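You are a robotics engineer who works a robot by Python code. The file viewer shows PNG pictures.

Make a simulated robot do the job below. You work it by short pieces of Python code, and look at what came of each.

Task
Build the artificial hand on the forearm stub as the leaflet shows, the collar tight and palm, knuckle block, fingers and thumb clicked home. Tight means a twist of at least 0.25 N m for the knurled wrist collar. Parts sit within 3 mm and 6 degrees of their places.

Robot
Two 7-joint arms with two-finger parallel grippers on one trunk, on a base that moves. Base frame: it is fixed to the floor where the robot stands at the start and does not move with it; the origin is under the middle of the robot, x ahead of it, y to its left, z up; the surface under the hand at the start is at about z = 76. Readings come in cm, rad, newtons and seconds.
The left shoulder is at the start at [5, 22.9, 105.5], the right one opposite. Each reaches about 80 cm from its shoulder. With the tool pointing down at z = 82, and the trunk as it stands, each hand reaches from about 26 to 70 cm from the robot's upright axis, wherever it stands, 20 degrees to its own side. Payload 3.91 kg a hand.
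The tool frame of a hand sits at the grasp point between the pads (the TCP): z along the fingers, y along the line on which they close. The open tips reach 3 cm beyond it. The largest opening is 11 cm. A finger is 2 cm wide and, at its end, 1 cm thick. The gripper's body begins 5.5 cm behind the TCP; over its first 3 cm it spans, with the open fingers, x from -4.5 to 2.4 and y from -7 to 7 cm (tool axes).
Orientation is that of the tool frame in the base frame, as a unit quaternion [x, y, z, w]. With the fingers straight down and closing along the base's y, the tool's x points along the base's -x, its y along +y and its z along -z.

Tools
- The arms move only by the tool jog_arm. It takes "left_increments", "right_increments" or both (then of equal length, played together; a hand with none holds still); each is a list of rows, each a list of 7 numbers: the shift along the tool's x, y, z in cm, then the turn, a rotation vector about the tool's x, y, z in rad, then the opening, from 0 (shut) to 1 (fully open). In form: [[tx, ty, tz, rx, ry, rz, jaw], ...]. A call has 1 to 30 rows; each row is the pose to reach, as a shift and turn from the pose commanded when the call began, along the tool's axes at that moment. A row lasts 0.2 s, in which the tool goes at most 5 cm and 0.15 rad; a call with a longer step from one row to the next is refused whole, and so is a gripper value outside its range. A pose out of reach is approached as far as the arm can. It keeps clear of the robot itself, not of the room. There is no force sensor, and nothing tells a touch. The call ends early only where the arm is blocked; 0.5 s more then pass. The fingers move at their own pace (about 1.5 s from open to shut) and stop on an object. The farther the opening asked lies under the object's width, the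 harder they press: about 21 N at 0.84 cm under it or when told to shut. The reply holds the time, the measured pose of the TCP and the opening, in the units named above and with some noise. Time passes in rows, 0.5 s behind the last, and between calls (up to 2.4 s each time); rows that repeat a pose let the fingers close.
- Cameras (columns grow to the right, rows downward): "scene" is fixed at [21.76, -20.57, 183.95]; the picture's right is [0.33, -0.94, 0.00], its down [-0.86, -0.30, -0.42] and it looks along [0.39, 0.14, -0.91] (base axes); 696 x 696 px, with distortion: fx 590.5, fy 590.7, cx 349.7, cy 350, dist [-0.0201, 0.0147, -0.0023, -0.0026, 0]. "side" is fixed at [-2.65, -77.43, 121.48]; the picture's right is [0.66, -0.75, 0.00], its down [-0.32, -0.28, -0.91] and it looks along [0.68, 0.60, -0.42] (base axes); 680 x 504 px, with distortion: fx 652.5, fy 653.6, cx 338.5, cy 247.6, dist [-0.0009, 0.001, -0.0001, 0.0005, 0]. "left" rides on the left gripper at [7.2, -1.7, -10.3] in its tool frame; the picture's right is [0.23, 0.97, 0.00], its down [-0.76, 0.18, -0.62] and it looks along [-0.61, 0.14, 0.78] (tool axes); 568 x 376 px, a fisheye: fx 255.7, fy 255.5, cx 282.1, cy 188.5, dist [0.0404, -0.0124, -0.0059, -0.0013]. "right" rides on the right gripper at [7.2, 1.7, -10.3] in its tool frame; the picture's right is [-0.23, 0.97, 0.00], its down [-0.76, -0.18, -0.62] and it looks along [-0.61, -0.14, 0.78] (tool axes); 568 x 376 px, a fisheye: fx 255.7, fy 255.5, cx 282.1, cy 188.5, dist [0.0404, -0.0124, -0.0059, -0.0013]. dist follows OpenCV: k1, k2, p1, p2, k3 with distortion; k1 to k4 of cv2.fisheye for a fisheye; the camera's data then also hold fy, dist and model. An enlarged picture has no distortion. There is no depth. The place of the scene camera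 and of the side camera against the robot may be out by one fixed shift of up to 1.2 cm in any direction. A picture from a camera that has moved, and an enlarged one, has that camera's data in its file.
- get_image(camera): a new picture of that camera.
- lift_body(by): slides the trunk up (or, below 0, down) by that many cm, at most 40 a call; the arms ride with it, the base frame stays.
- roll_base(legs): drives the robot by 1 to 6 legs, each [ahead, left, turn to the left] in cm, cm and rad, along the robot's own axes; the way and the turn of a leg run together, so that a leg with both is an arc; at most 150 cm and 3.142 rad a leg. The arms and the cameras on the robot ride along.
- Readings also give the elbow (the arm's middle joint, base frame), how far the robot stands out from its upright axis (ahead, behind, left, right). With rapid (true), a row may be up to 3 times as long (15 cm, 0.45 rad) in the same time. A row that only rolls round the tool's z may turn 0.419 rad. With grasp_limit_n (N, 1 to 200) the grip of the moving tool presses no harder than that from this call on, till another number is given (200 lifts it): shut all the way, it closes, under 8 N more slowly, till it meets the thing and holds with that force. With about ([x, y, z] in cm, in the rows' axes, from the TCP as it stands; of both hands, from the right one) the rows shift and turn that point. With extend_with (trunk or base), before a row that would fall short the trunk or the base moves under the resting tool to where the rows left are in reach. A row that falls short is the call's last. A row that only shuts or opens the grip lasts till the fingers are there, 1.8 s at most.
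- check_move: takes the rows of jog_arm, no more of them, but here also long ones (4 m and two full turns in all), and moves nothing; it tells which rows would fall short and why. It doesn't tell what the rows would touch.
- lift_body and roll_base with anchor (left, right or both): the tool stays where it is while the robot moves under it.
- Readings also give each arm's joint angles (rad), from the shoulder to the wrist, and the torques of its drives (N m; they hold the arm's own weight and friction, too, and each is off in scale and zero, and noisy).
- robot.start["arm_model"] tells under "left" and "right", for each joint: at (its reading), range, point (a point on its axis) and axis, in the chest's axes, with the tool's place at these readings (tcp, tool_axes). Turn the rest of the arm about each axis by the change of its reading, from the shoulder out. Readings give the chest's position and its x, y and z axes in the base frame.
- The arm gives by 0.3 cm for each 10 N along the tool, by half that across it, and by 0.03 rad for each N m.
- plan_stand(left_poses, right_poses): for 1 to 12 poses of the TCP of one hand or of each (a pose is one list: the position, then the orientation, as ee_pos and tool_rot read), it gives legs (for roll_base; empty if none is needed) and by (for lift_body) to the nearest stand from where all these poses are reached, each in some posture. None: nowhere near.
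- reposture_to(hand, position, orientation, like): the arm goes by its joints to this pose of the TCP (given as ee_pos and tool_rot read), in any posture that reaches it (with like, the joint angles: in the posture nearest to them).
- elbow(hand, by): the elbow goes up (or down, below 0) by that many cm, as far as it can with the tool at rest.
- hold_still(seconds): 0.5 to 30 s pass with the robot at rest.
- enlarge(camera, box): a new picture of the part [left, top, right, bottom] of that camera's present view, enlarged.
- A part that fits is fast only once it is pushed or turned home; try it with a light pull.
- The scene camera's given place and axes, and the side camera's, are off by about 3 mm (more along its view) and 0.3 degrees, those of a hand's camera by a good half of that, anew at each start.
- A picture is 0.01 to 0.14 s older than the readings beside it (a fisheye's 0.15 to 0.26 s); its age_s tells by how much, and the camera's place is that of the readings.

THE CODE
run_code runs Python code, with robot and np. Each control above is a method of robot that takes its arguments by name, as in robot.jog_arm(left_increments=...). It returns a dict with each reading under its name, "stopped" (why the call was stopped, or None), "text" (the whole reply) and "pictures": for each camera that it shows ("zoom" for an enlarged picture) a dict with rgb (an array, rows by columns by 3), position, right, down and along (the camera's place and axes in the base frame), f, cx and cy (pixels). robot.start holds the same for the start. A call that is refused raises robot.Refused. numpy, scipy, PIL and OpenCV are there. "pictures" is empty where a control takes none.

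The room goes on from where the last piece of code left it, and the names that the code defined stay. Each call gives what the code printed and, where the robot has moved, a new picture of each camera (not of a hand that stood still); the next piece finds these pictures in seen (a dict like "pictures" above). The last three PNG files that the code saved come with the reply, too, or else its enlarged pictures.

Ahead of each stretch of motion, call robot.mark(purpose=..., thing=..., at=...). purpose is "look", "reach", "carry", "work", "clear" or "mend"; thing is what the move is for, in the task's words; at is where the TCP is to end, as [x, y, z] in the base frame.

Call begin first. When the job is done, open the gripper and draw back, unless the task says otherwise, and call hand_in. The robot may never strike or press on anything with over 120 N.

Request:
begin()

```text
The code runs in /workdir/runs/start0.
clock: 0.0
left_ee_pos: [36.79, 19.35, 106.95]
left_tool_rot: [0.0, 1.0, 0.0, 0.0]
left_opening: 10.97
left_joint angles: [1.951, 0.836, -1.339, 1.93, 2.018, -1.944, 1.211]
left_joint torques: [11.1, -0.94, 7.16, -2.68, 0.06, 0.01, -0.01]
left_elbow: [25.73, 44.68, 114.1]
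right_ee_pos: [39.5, -13.33, 112.89]
right_tool_rot: [0.001, 1.0, 0.0, 0.0]
right_opening: 11.0
right_joint angles: [2.042, 0.567, -1.325, 1.644, -1.094, 2.011, -1.906]
right_joint torques: [12.64, -0.5, 4.44, -2.88, 0.05, 0.07, -0.03]
right_elbow: [28.9, -37.62, 118.37]
trunk travel left (down, up): [-27.5, 22.8]
robot x, y, heading: [0.14, -0.0, -0.007]
stands out: [44.0, 29.5, 51.1, 44.7]
chest position: [-0.01, -0.1, 105.52]
chest axes: [[1.0, 0.0, 0.0], [0.0, 1.0, 0.0], [0.0, 0.0, 1.0]]
at 0 s; pictures: scene, right, left, side
```

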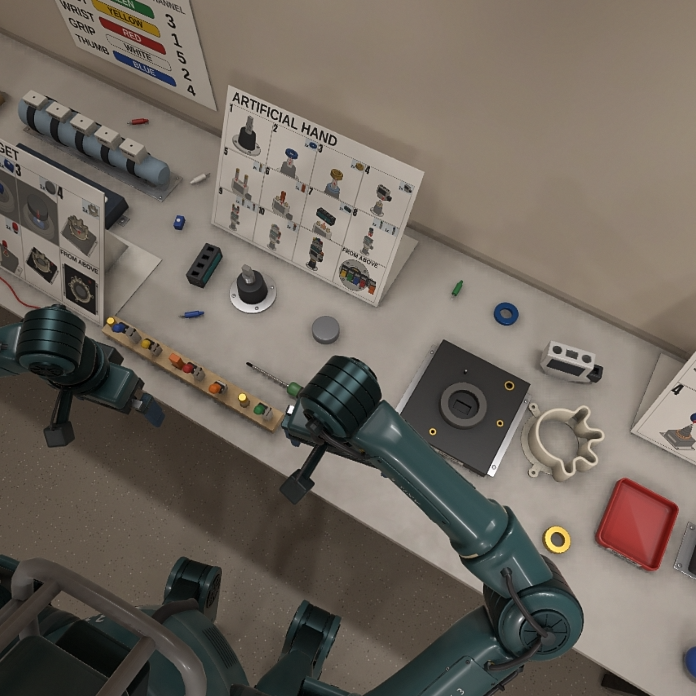

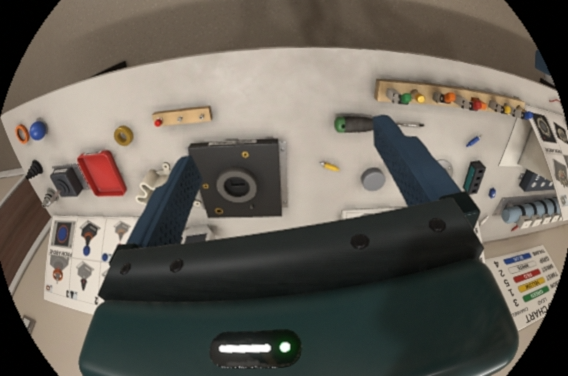

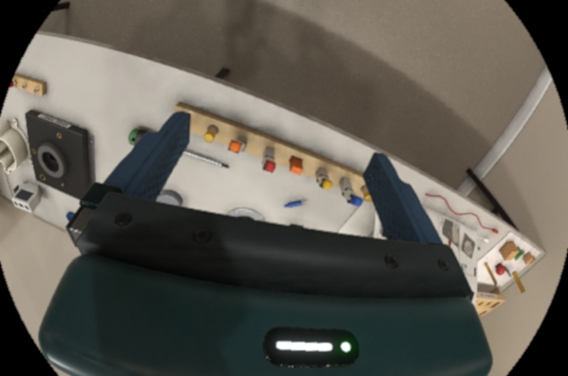

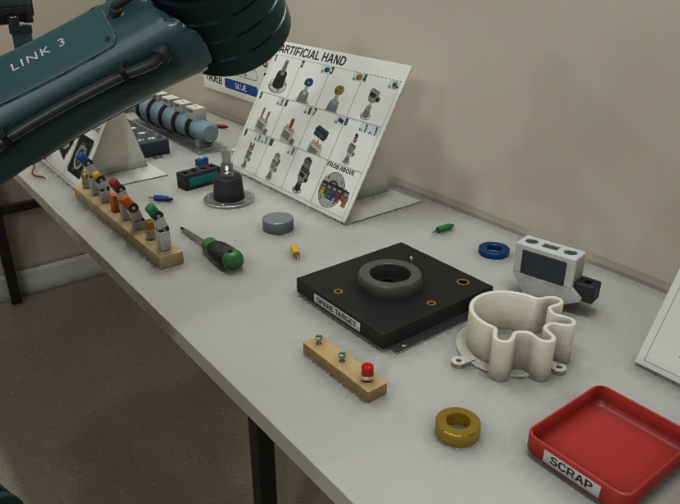

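```python
from PIL import Image
print(robot.start.keys())
print(robot.start["arm_model"])
def save(p,name,s=1):
    im=Image.fromarray(p['rgb'].astype(np.uint8))
    if s!=1: im=im.resize((int(im.width*s),int(im.height*s)),Image.LANCZOS)
    im.save(name)
r=robot.enlarge(camera='scene',box=[205,80,435,310])
print(r['text'])
z=r['pictures']['zoom']; print({k:(v if k!='rgb' else v.shape) for k,v in z.items()})
```

```text
dict_keys(['stopped', 'text', 'clock', 'left_ee_pos', 'left_tool_rot', 'left_opening', 'left_joint angles', 'left_joint torques', 'left_elbow', 'right_ee_pos', 'right_tool_rot', 'right_opening', 'right_joint angles', 'right_joint torques', 'right_elbow', 'trunk travel left (down, up)', 'robot x, y, heading', 'stands out', 'chest position', 'chest axes', 'pictures', 'arm_model'])
{'left': {'at': [1.95198, 0.83549, -1.33849, 1.92964, 2.01847, -1.94342, 1.21161], 'range': [[-1.15192, 2.96706], [-0.40143, 2.56563], [-2.56563, 2.56563], [0.03491, 2.51327], [-2.86234, 2.86234], [-2.00713, 2.00713], [-3.00197, 3.00197]], 'point': [[5.0, 16.46, 0.0], [5.0, 22.9, 0.0], [10.79, 29.8, 2.32], [25.47, 44.58, 8.7], [30.2, 37.15, 13.0], [36.9, 19.36, 20.42], [36.9, 19.36, 14.92]], 'axis': [[0.0, -1.0, 0.0], [-0.3719, 0.0, 0.9283], [-0.6227, -0.7416, -0.2495], [0.5204, -0.1545, -0.8398], [-0.3283, 0.8717, -0.3638], [-0.9359, -0.3524, 0.0003], [0.0004, -0.0002, 1.0]], 'slides': [False, False, False, False, False, False, False], 'tcp': [36.89, 19.37, 1.42], 'tool_axes': [[-1.0, -0.0008, 0.0004], [-0.0008, 1.0, 0.0002], [-0.0004, 0.0002, -1.0]]}, 'right': {'at': [2.04221, 0.5681, -1.32418, 1.6441, -1.09432, 2.00992, -1.9066], 'range': [[-1.15192, 2.96706], [-0.40143, 2.56563], [-2.56563, 2.56563], [0.03491, 2.51327], [-2.86234, 2.86234], [-2.00713, 2.00713], [-3.00197, 3.00197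]], 'point': [[5.0, -16.46, 0.0], [5.0, -22.9, 0.0], [11.98, -27.9, 3.56], [28.99, -37.94, 12.77], [33.4, -30.69, 17.69], [39.48, -13.26, 26.36], [39.48, -13.26, 20.86]], 'axis': [[0.0, -1.0, 0.0], [0.4541, 0.0, -0.891], [0.751, -0.538, 0.3828], [-0.5574, -0.2058, 0.8043], [0.298, 0.8546, 0.4252], [-0.9442, 0.3292, 0.0001], [0.0, 0.0001, -1.0]], 'slides': [False, False, False, False, False, False, False], 'tcp': [39.48, -13.26, 7.36], 'tool_axes': [[-1.0, -0.0002, 0.0], [-0.0002, 1.0, 0.0001], [0.0, 0.0001, -1.0]]}}
3.02 times; it has an f, cx and cy of its own
{'position': array([ 21.76, -20.57, 183.95]), 'right': array([ 0.3285, -0.9445,  0.    ]), 'down': array([-0.8593, -0.2989, -0.4151]), 'along': array([ 0.3921,  0.1364, -0.9098]), 'f': 1783.3, 'cx': 436.6, 'cy': 816.2, 'age_s': 0.058, 'rgb': (696, 696, 3)}
at 0 s; pictures: 002_zoom.png
```

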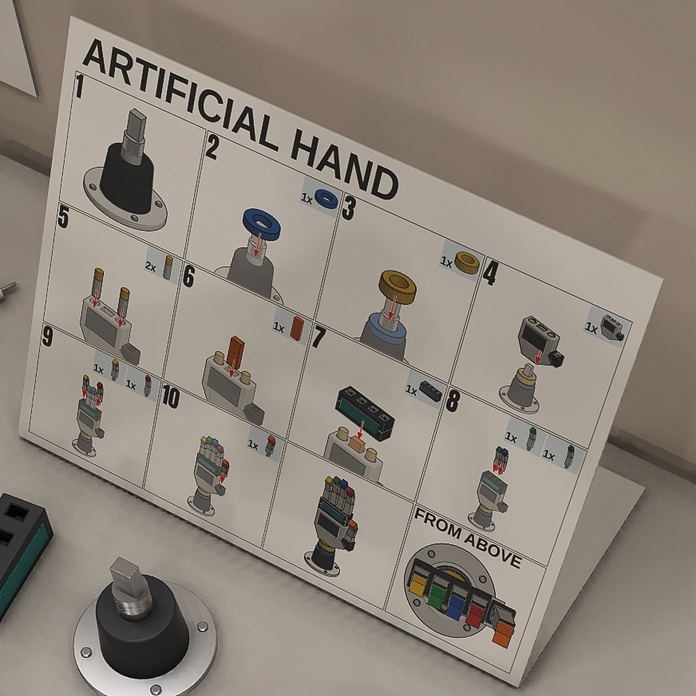

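```python
def zoom(cam,box,name=None):
    r=robot.enlarge(camera=cam,box=box)
    z=r['pictures']['zoom']
    if name: save(z,name)
    return z
z1=zoom('scene',[215,95,330,210],'a.png')
z2=zoom('scene',[310,130,425,245],'b.png')
z3=zoom('scene',[205,160,320,275],'c.png')
```

```text
at 0 s; pictures: a.png, b.png, c.png
```

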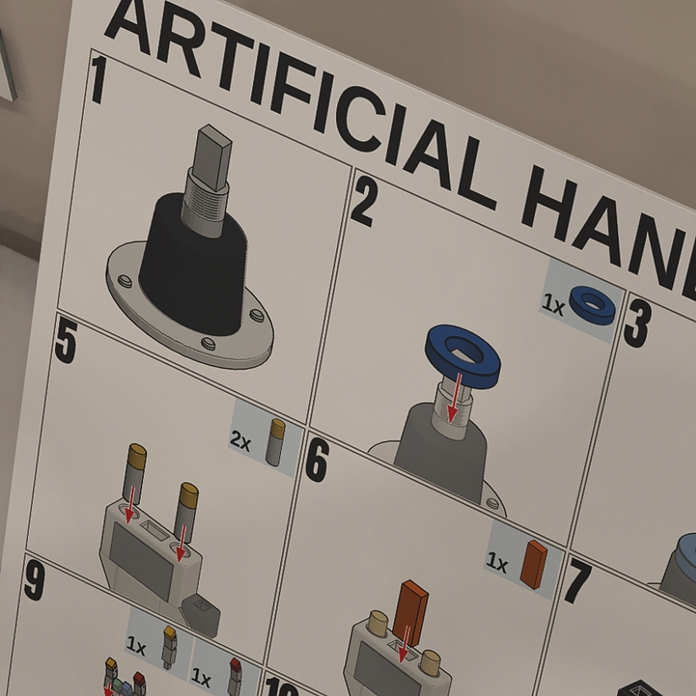

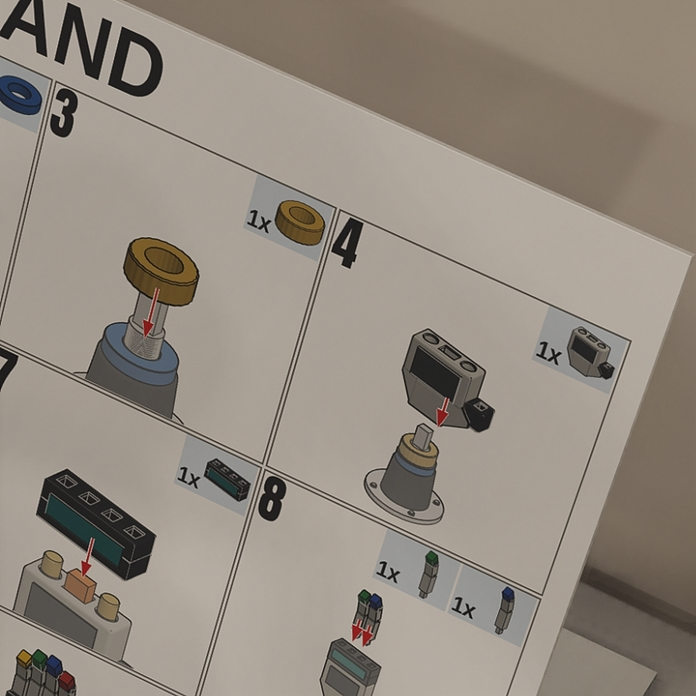

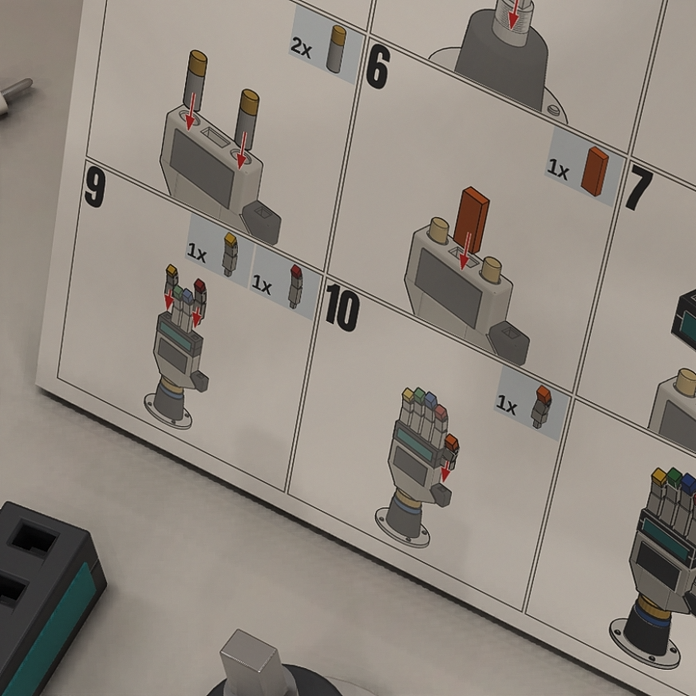

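```python
z1=zoom('scene',[295,200,405,310],'a.png')
z2=zoom('side',[235,40,420,225],'b.png')
z3=zoom('side',[285,140,375,225],'c.png')
```

```text
at 0 s; pictures: a.png, b.png, c.png
```

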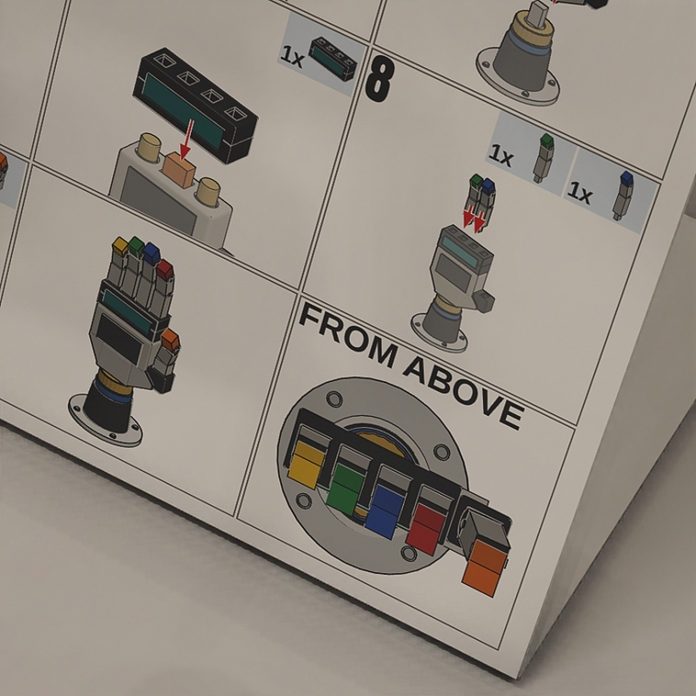

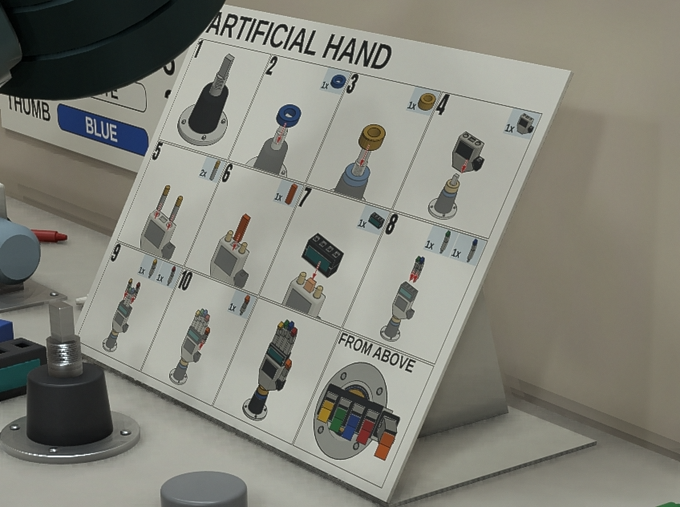

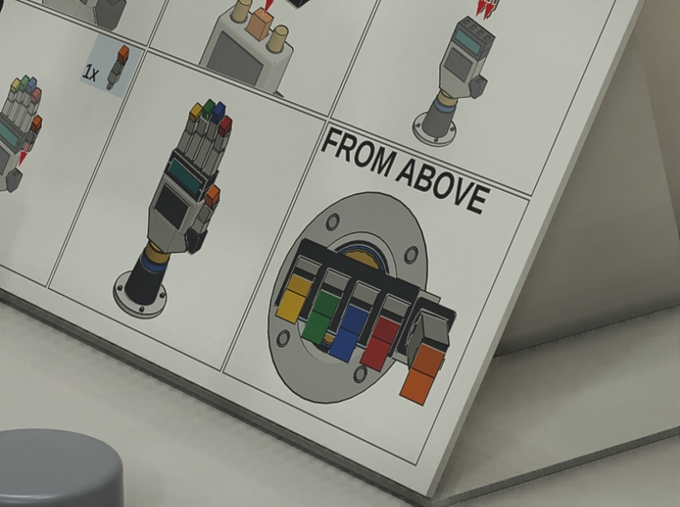

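```python
z1=zoom('scene',[95,300,195,400],'a.png')
z2=zoom('scene',[185,345,295,455],'b.png')
z3=zoom('scene',[175,225,290,340],'c.png')
```

```text
at 0 s; pictures: a.png, b.png, c.png
```

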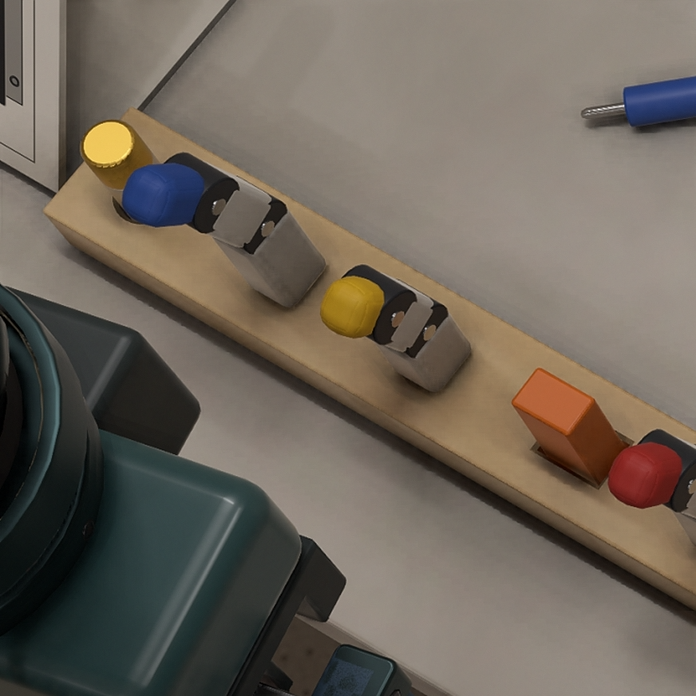

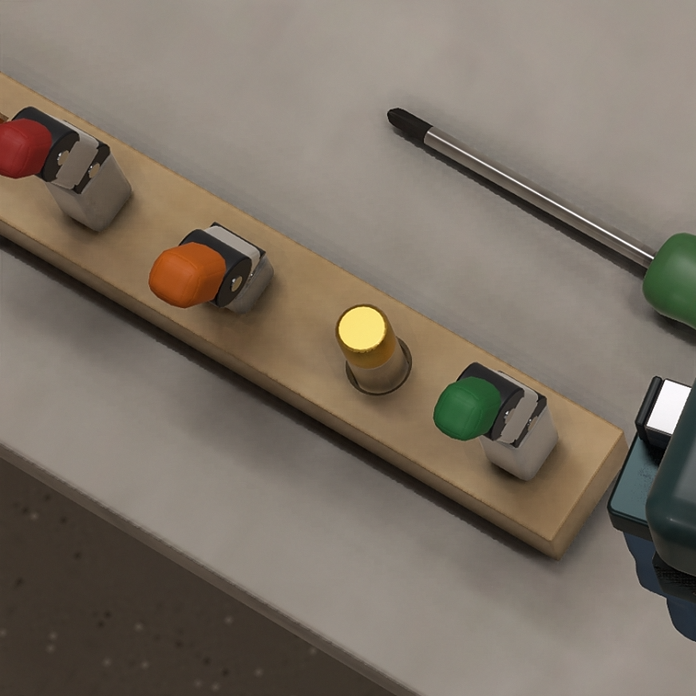

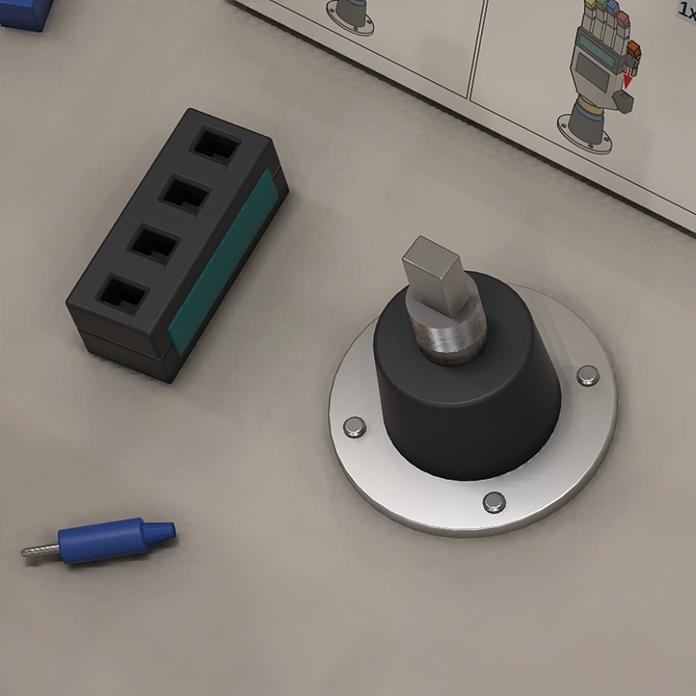

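```python
z1=zoom('side',[65,140,200,275],'a.png')
z2=zoom('side',[165,135,275,220],'b.png')
z3=zoom('side',[470,220,610,325],'c.png')
```

```text
at 0 s; pictures: a.png, b.png, c.png
```

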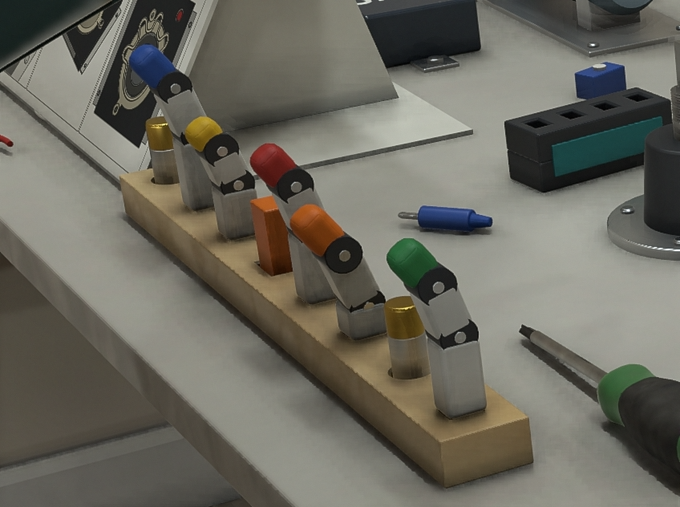

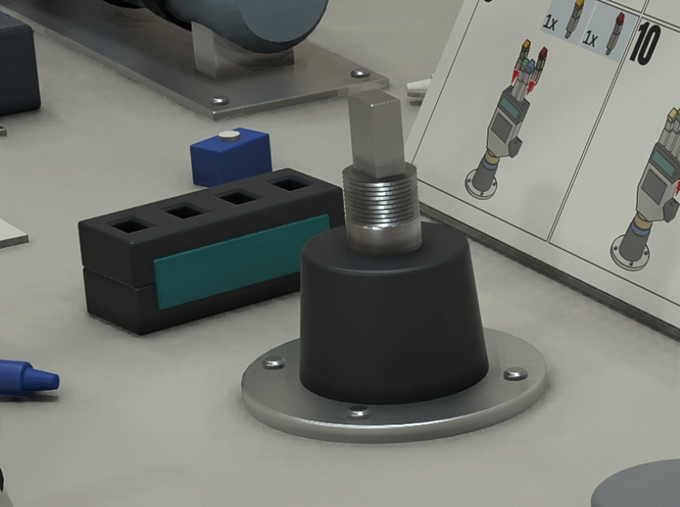

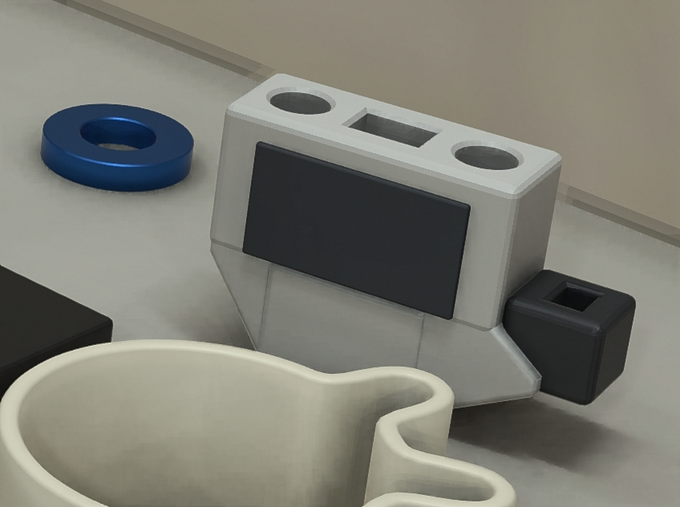

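```python
z1=zoom('scene',[520,310,620,410],'a.png')
z2=zoom('scene',[505,490,605,590],'b.png')
z3=zoom('side',[400,385,510,467],'c.png')
```

```text
at 0 s; pictures: a.png, b.png, c.png
```

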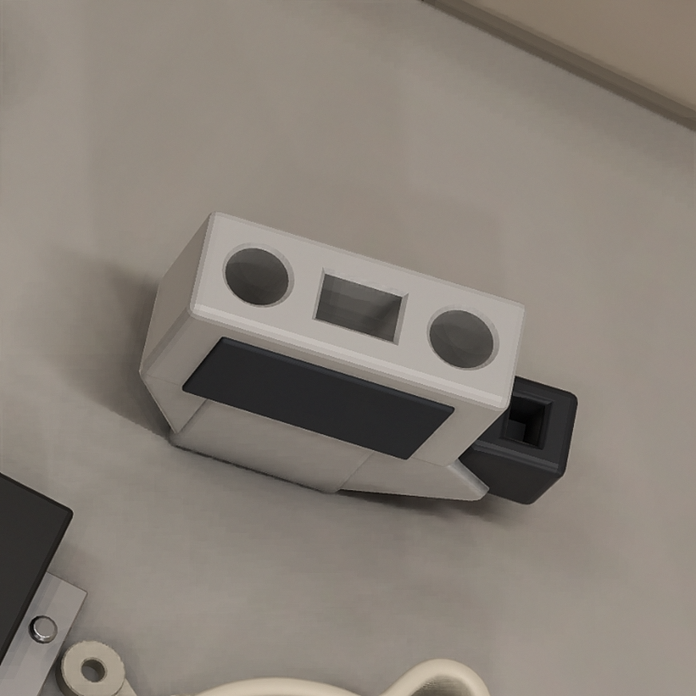

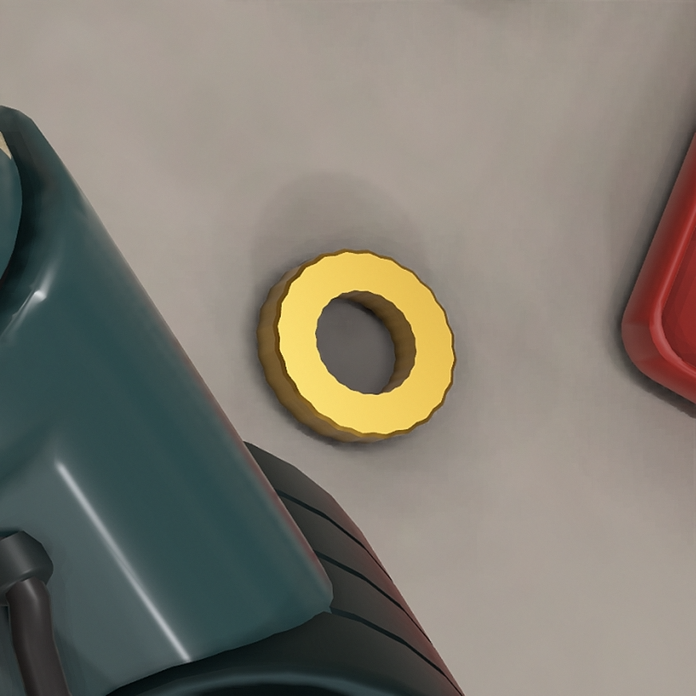

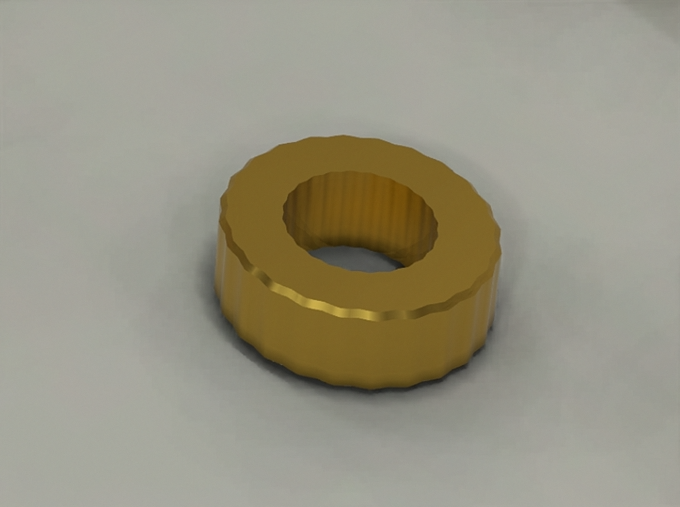

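```python
import cv2, pickle, os
from scipy.spatial.transform import Rotation as Rot
from scipy.optimize import least_squares
Z={}
def zm(key,cam,box,name=None):
    r=robot.enlarge(camera=cam,box=[int(b) for b in box])
    z=r['pictures']['zoom']; z['cam']=cam; Z[key]=z
    save(z,name or (key+'.png'))
    return z
def ray(z,u,v):
    d=np.array(z['right'])*(u-z['cx'])/z['f']+np.array(z['down'])*(v-z['cy'])/z['f']+np.array(z['along'])
    return np.array(z['position'],float),d/np.linalg.norm(d)
def proj(z,P):
    P=np.atleast_2d(np.array(P,float))-np.array(z['position'])
    x=P@z['right'];y=P@z['down'];w=P@z['along']
    return np.c_[z['cx']+z['f']*x/w,z['cy']+z['f']*y/w].squeeze()
def atz(z,u,v,h):
    o,d=ray(z,u,v); return o+d*(h-o[2])/d[2]
def tri(*rays):
    A=np.zeros((3,3));b=np.zeros(3)
    for o,d in rays:
        M=np.eye(3)-np.outer(d,d);A+=M;b+=M@o
    P=np.linalg.solve(A,b)
    return P,[round(float(np.linalg.norm(np.cross(P-o,d))),3) for o,d in rays]
np.set_printoptions(precision=3,suppress=True,linewidth=160)
for k,p in robot.start['pictures'].items(): print(k,{a:(b if a!='rgb' else b.shape) for a,b in p.items()})
z=zm('r0a','right',[360,60,540,180]);print({a:(b if a!='rgb' else b.shape) for a,b in z.items()})
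z=zm('l0a','left',[170,90,380,230]);print({a:(b if a!='rgb' else b.shape) for a,b in z.items()})
z=zm('r0b','right',[100,90,300,230]);print({a:(b if a!='rgb' else b.shape) for a,b in z.items()})
```

```text
scene {'position': array([ 21.76, -20.57, 183.95]), 'right': array([ 0.329, -0.945,  0.   ]), 'down': array([-0.859, -0.299, -0.415]), 'along': array([ 0.392,  0.136, -0.91 ]), 'f': 590.5, 'cx': 349.7, 'cy': 350.0, 'fy': 590.7, 'dist': array([-0.02 ,  0.015, -0.002, -0.003,  0.   ]), 'model': 'radial', 'age_s': 0.058, 'rgb': (696, 696, 3)}
right {'position': array([ 32.3 , -11.54, 123.32]), 'right': array([ 0.228,  0.974, -0.   ]), 'down': array([ 0.761, -0.178,  0.624]), 'along': array([ 0.608, -0.142, -0.781]), 'f': 255.7, 'cx': 282.1, 'cy': 188.5, 'fy': 255.5, 'dist': array([ 0.04 , -0.012, -0.006, -0.001]), 'model': 'fisheye', 'age_s': 0.241, 'rgb': (376, 568, 3)}
left {'position': array([ 29.56,  17.67, 117.26]), 'right': array([-0.229,  0.973,  0.   ]), 'down': array([0.761, 0.179, 0.623]), 'along': array([ 0.606,  0.143, -0.782]), 'f': 255.7, 'cx': 282.1, 'cy': 188.5, 'fy': 255.5, 'dist': array([ 0.04 , -0.012, -0.006, -0.001]), 'model': 'fisheye', 'age_s': 0.169, 'rgb': (376, 568, 3)}
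side {'position': array([ -2.65, -77.43, 121.48]), 'right': array([ 0.657, -0.753,  0.   ]), 'down': array([-0.318, -0.278, -0.906]), 'along': array([ 0.683,  0.596, -0.422]), 'f': 652.5, 'cx': 338.5, 'cy': 247.6, 'fy': 653.6, 'dist': array([-0.001,  0.001, -0.   ,  0.001,  0.   ]), 'model': 'radial', 'age_s': 0.08, 'rgb': (504, 680, 3)}
{'position': array([ 32.3 , -11.54, 123.32]), 'right': array([ 0.228,  0.974, -0.   ]), 'down': array([ 0.761, -0.178,  0.624]), 'along': array([ 0.608, -0.142, -0.781]), 'f': 383.3, 'cx': -120.2, 'cy': 461.9, 'age_s': 0.241, 'rgb': (568, 568, 3), 'cam': 'right'}
{'position': array([ 29.56,  17.67, 117.26]), 'right': array([-0.229,  0.973,  0.   ]), 'down': array([0.761, 0.179, 0.623]), 'along': array([ 0.606,  0.143, -0.782]), 'f': 624.6, 'cx': 305.3, 'cy': 363.8, 'age_s': 0.169, 'rgb': (568, 568, 3), 'cam': 'left'}
{'position': array([ 32.3 , -11.54, 123.32]), 'right': array([ 0.228,  0.974, -0.   ]), 'down': array([ 0.761, -0.178,  0.624]), 'along': array([ 0.608, -0.142, -0.781]), 'f': 585.8, 'cx': 525.0, 'cy': 369.0, 'age_s': 0.241, 'rgb': (568, 568, 3), 'cam': 'right'}
at 0 s; pictures: r0a.png, l0a.png, r0b.png
```

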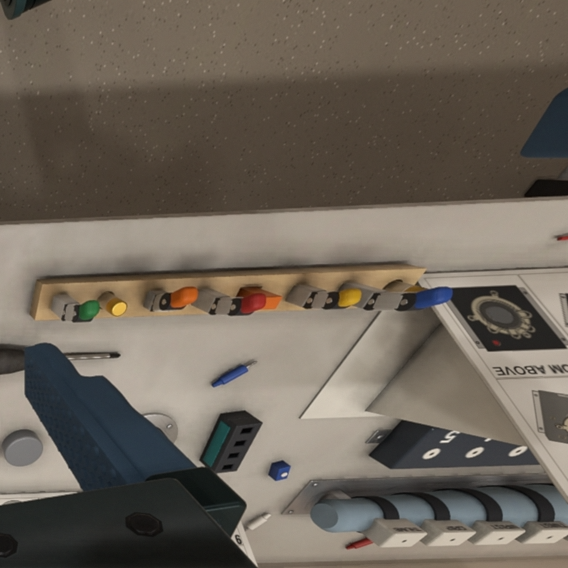

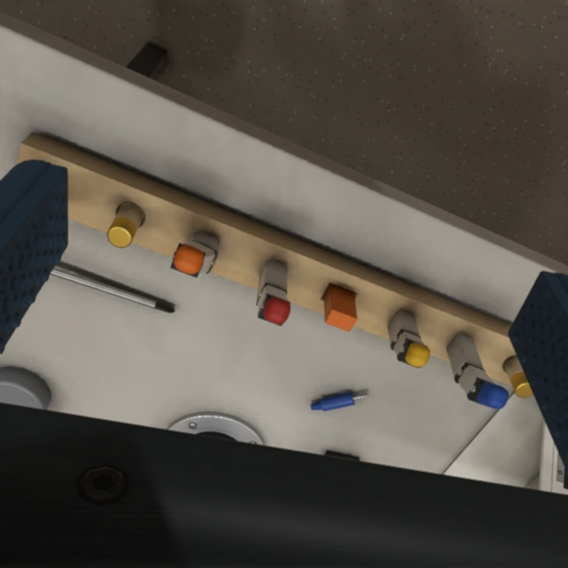

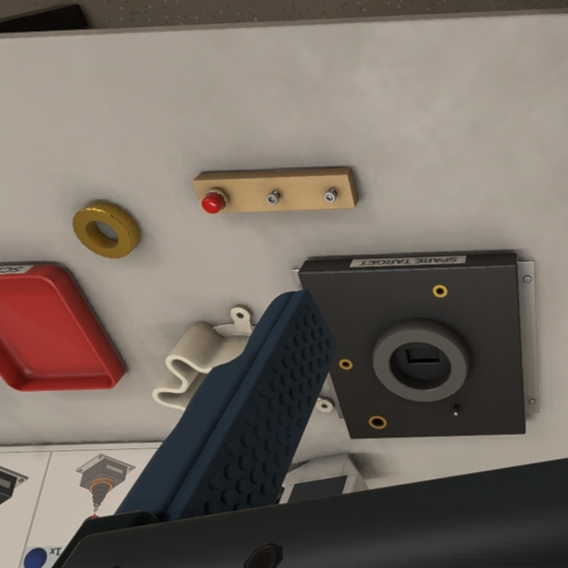

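```python
zm('s_stub','scene',[175,225,291,341])
zm('d_stub','side',[165,135,278,219])
zm('s_ring','scene',[450,260,566,376])
print(Z['s_stub']['f'],Z['d_stub']['f'],Z['d_stub']['rgb'].shape)
```

```text
3541.5 3924.5 (507, 680, 3)
at 0 s; pictures: s_stub.png, d_stub.png, s_ring.png
```

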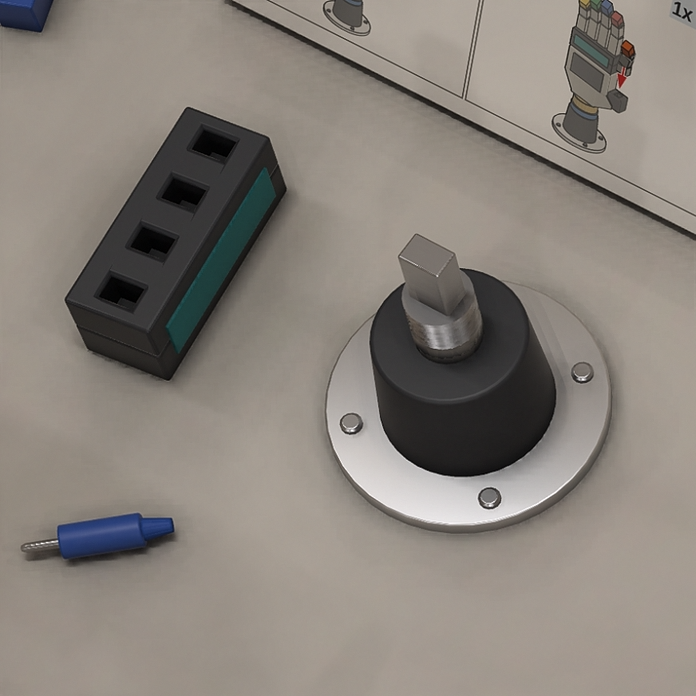

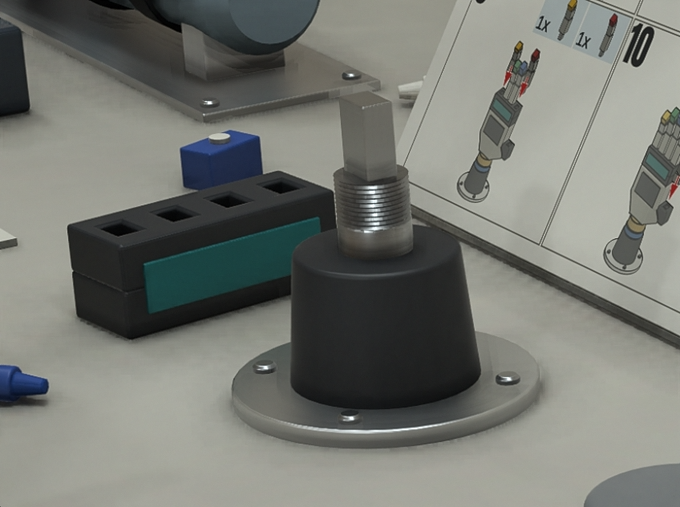

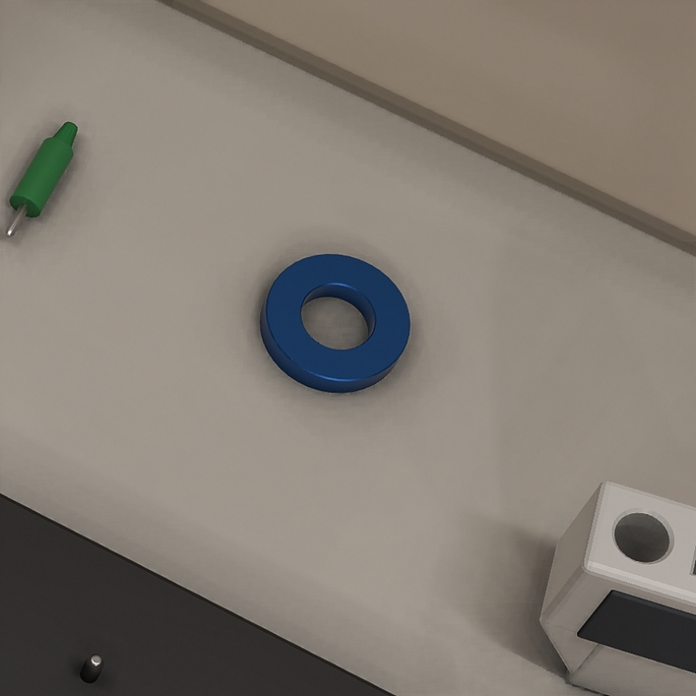

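```python
from PIL import ImageDraw
def crop(z,box,name,s=None,step=10,gain=1.0,pts=None,lines=None,gamma=1.0,grid=True):
    if isinstance(z,str): z=Z[z]
    l,t,r,b=[int(x) for x in box]
    if s is None: s=max(1,int(900/max(r-l,b-t)))
    a=np.clip(255*(z['rgb'].astype(float)/255*gain)**gamma,0,255).astype(np.uint8)
    im=Image.fromarray(a).crop((l,t,r,b)).resize(((r-l)*s,(b-t)*s),Image.BICUBIC)
    d=ImageDraw.Draw(im)
    T=lambda u,v:((u-l+0.5)*s-0.5,(v-t+0.5)*s-0.5)
    if grid:
        for u in range((l//step+1)*step,r,step):
            x,_=T(u,0); d.line([(x,0),(x,6)],fill=(255,255,0)); d.text((x-8,8),str(u),fill=(255,255,0))
            for v in range((t//step+1)*step,b,step):
                _,y=T(0,v); d.point([(x,y),(x+1,y),(x-1,y),(x,y+1),(x,y-1)],fill=(0,255,255))
        for v in range((t//step+1)*step,b,step):
            _,y=T(0,v); d.line([(0,y),(6,y)],fill=(255,255,0)); d.text((8,y-5),str(v),fill=(255,255,0))
    if lines is not None:
        for L in lines:
            d.line([T(*p) for p in L],fill=(255,0,255),width=1)
    if pts is not None:
        for p in np.atleast_2d(pts):
            x,y=T(*p); d.line([(x-4,y),(x+4,y)],fill=(255,0,0)); d.line([(x,y-4),(x,y+4)],fill=(255,0,0))
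    im.save(name)
crop('s_stub',[370,220,520,380],'a.png',gamma=0.8)
crop('d_stub',[300,80,450,280],'b.png',gamma=0.8)
```

```text
at 0 s; pictures: a.png, b.png
```

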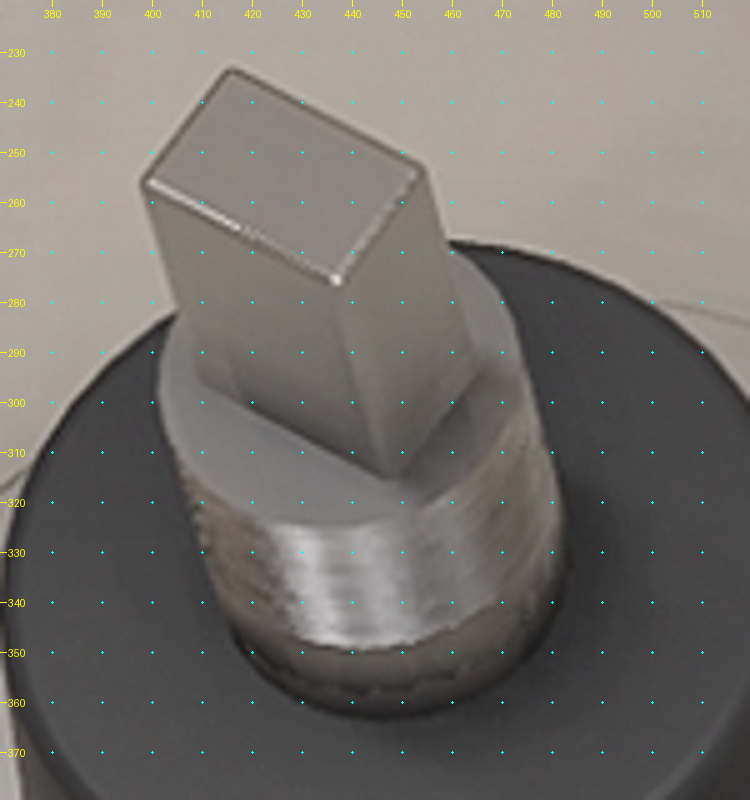

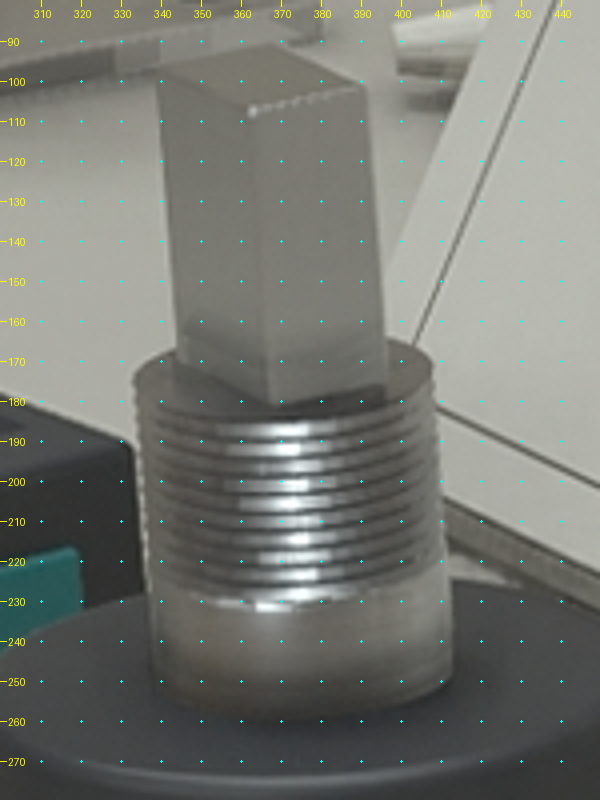

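```python
def T2(k1,p1,k2,p2):
    P,e=tri(ray(Z[k1],*p1),ray(Z[k2],*p2)); return P,e
for n,a,b in [('A',(415.5,232.5),(367.5,90.5)),('B',(455,253),(391.5,101.5)),('C',(437,276.5),(362.5,107.5)),('D',(397.5,256),(338.5,97)),
 ('s1',(351,423),(264,365)),('s2',(489,496),(349.5,415)),('s3',(582,371),(507.5,376)),
 ('k1',(120,292),(120,229)),('k2',(152,242),(175,214)),('k3',(183,193),(229,200)),('k4',(213,145),(281,187))]:
    print(n,*T2('s_stub',a,'d_stub',b))
zm('s_r1','scene',[92,296,208,412]);zm('s_r2','scene',[180,340,296,456]);zm('d_r1','side',[65,145,178,229])
```

```text
A [75.339 19.867 85.138] [0.213, 0.213]
B [75.035 18.327 85.141] [0.215, 0.215]
C [74.013 18.531 85.136] [0.212, 0.212]
D [74.32  20.077 85.111] [0.207, 0.207]
s1 [72.386 22.676 75.86 ] [0.22, 0.22]
s2 [71.293 16.979 75.852] [0.217, 0.217]
s3 [77.008 15.829 75.846] [0.229, 0.229]
k1 [73.352 31.355 78.439] [0.229, 0.229]
k2 [75.557 31.164 78.473] [0.222, 0.222]
k3 [77.77  30.999 78.47 ] [0.225, 0.225]
k4 [79.972 30.865 78.439] [0.222, 0.222]
at 0 s; pictures: s_r1.png, s_r2.png, d_r1.png
```

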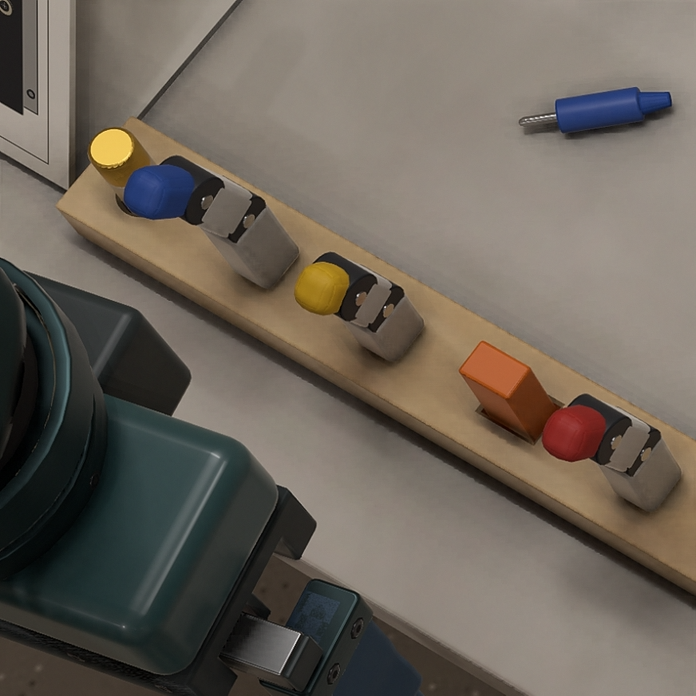

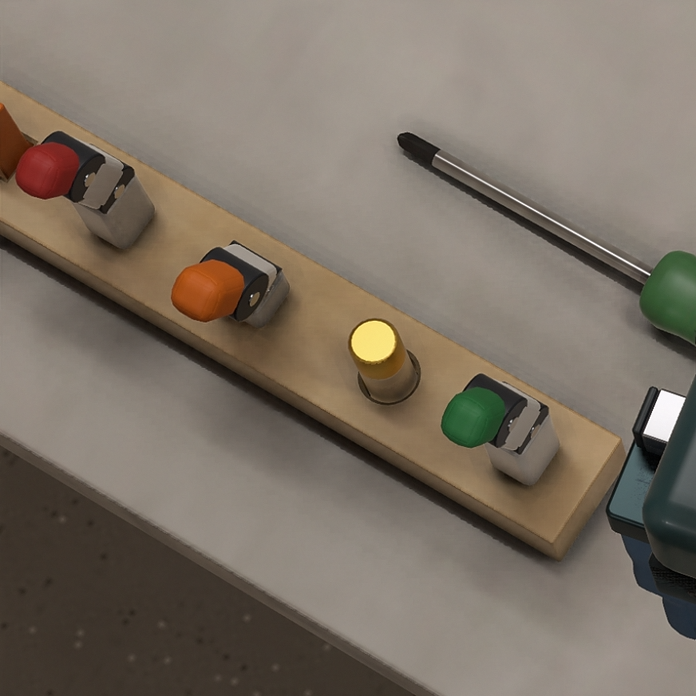

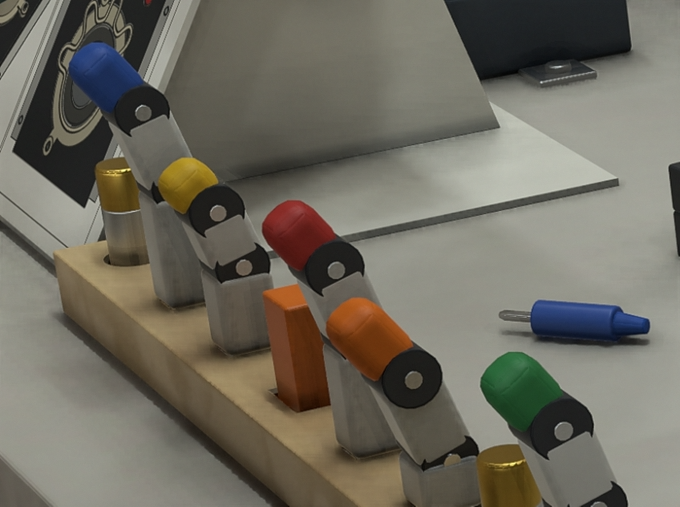

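```python
zm('d_r2','side',[100,195,213,279]);zm('l_r1','left',[175,95,270,190]);zm('l_r2','left',[265,130,360,225])
```

```text
at 0 s; pictures: d_r2.png, l_r1.png, l_r2.png
```

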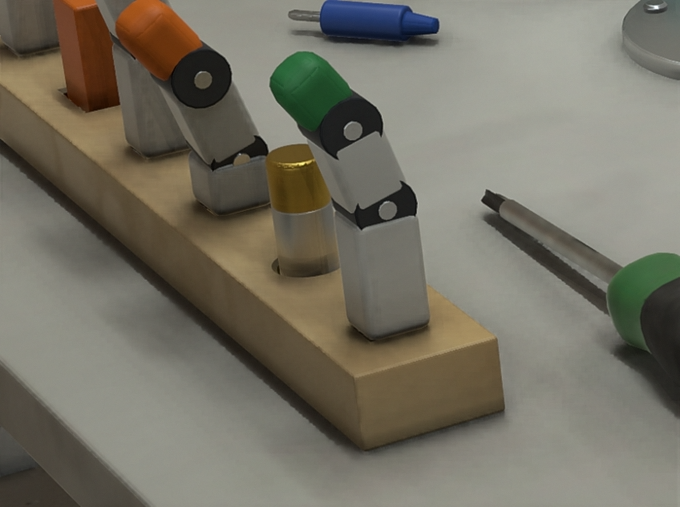

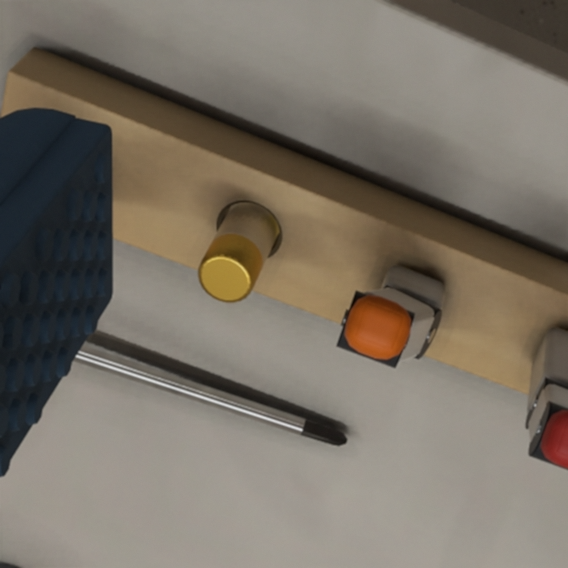

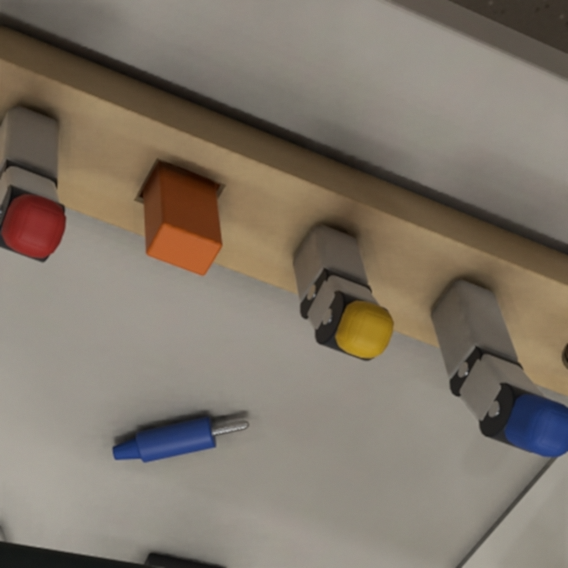

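```python
zm('r_r1','right',[370,65,465,150]);zm('r_p','right',[190,130,290,225]);zm('r_c','right',[110,90,215,160])
```

```text
at 0 s; pictures: r_r1.png, r_p.png, r_c.png
```

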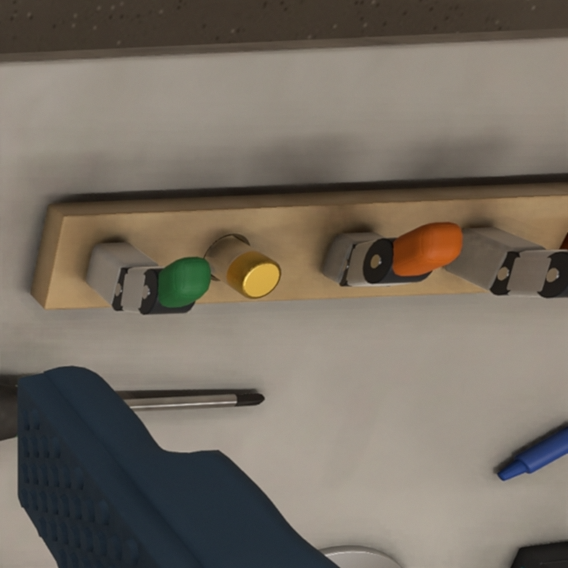

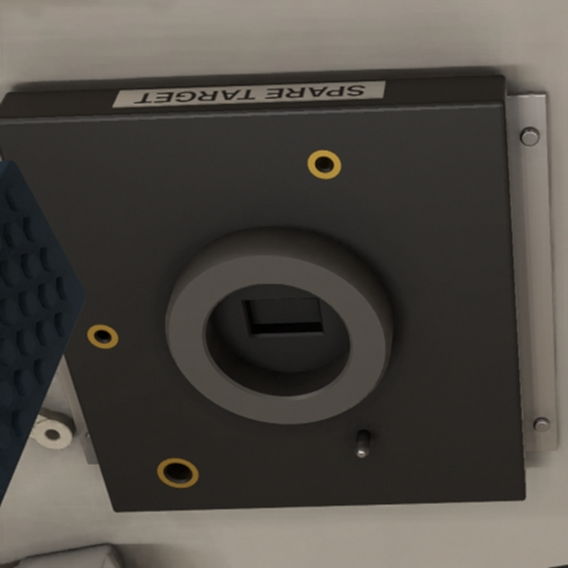

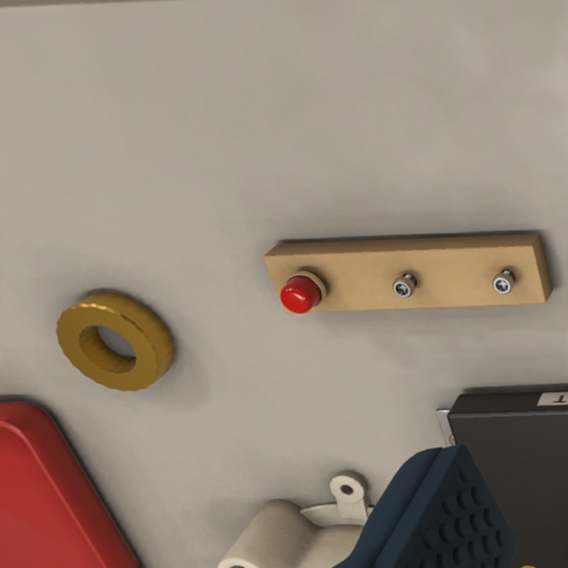

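```python
zm('s_p','scene',[410,340,526,456]);zm('d_p','side',[320,235,480,354]);zm('l_p','left',[10,100,105,200])
```

```text
at 0 s; pictures: s_p.png, d_p.png, l_p.png
```

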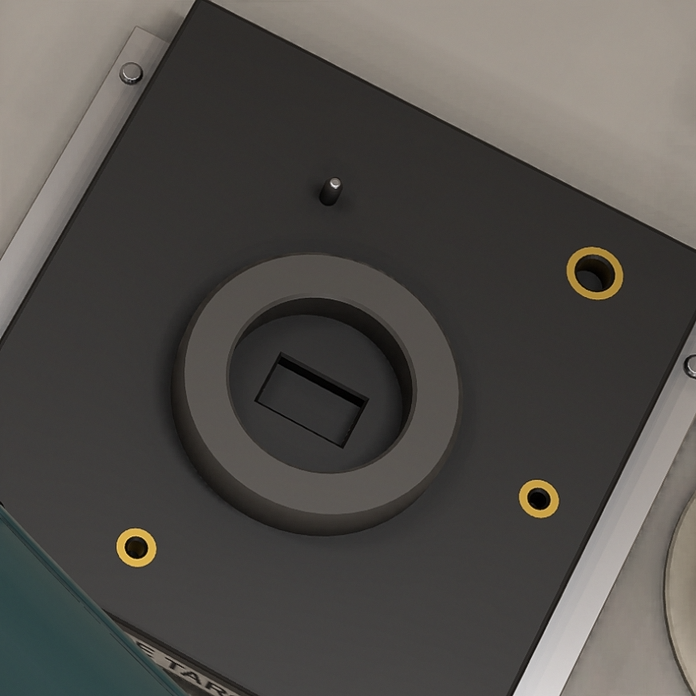

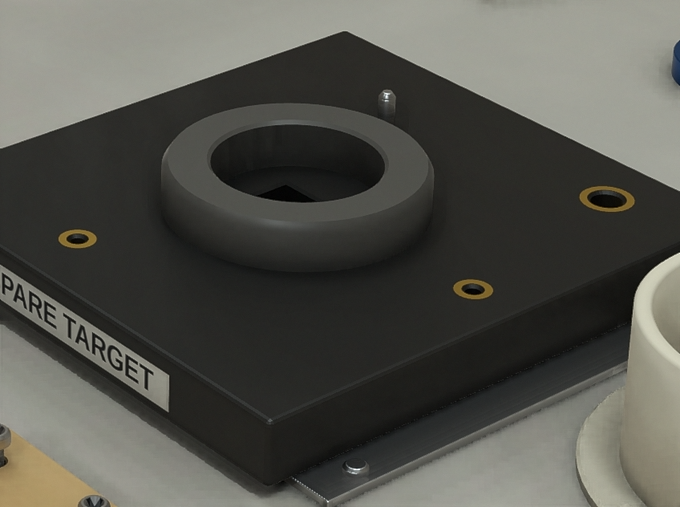

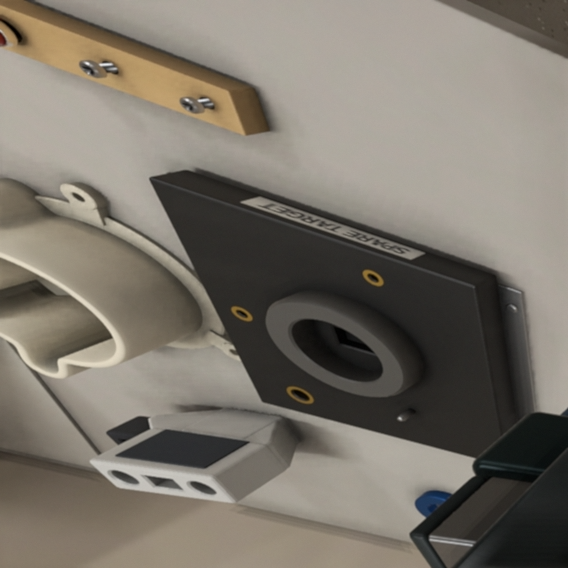

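```python
zm('s_palm','scene',[512,302,628,418]);zm('d_palm','side',[498,228,611,312]);zm('d_ring','side',[425,205,538,289])
```

```text
at 0 s; pictures: s_palm.png, d_palm.png, d_ring.png
```

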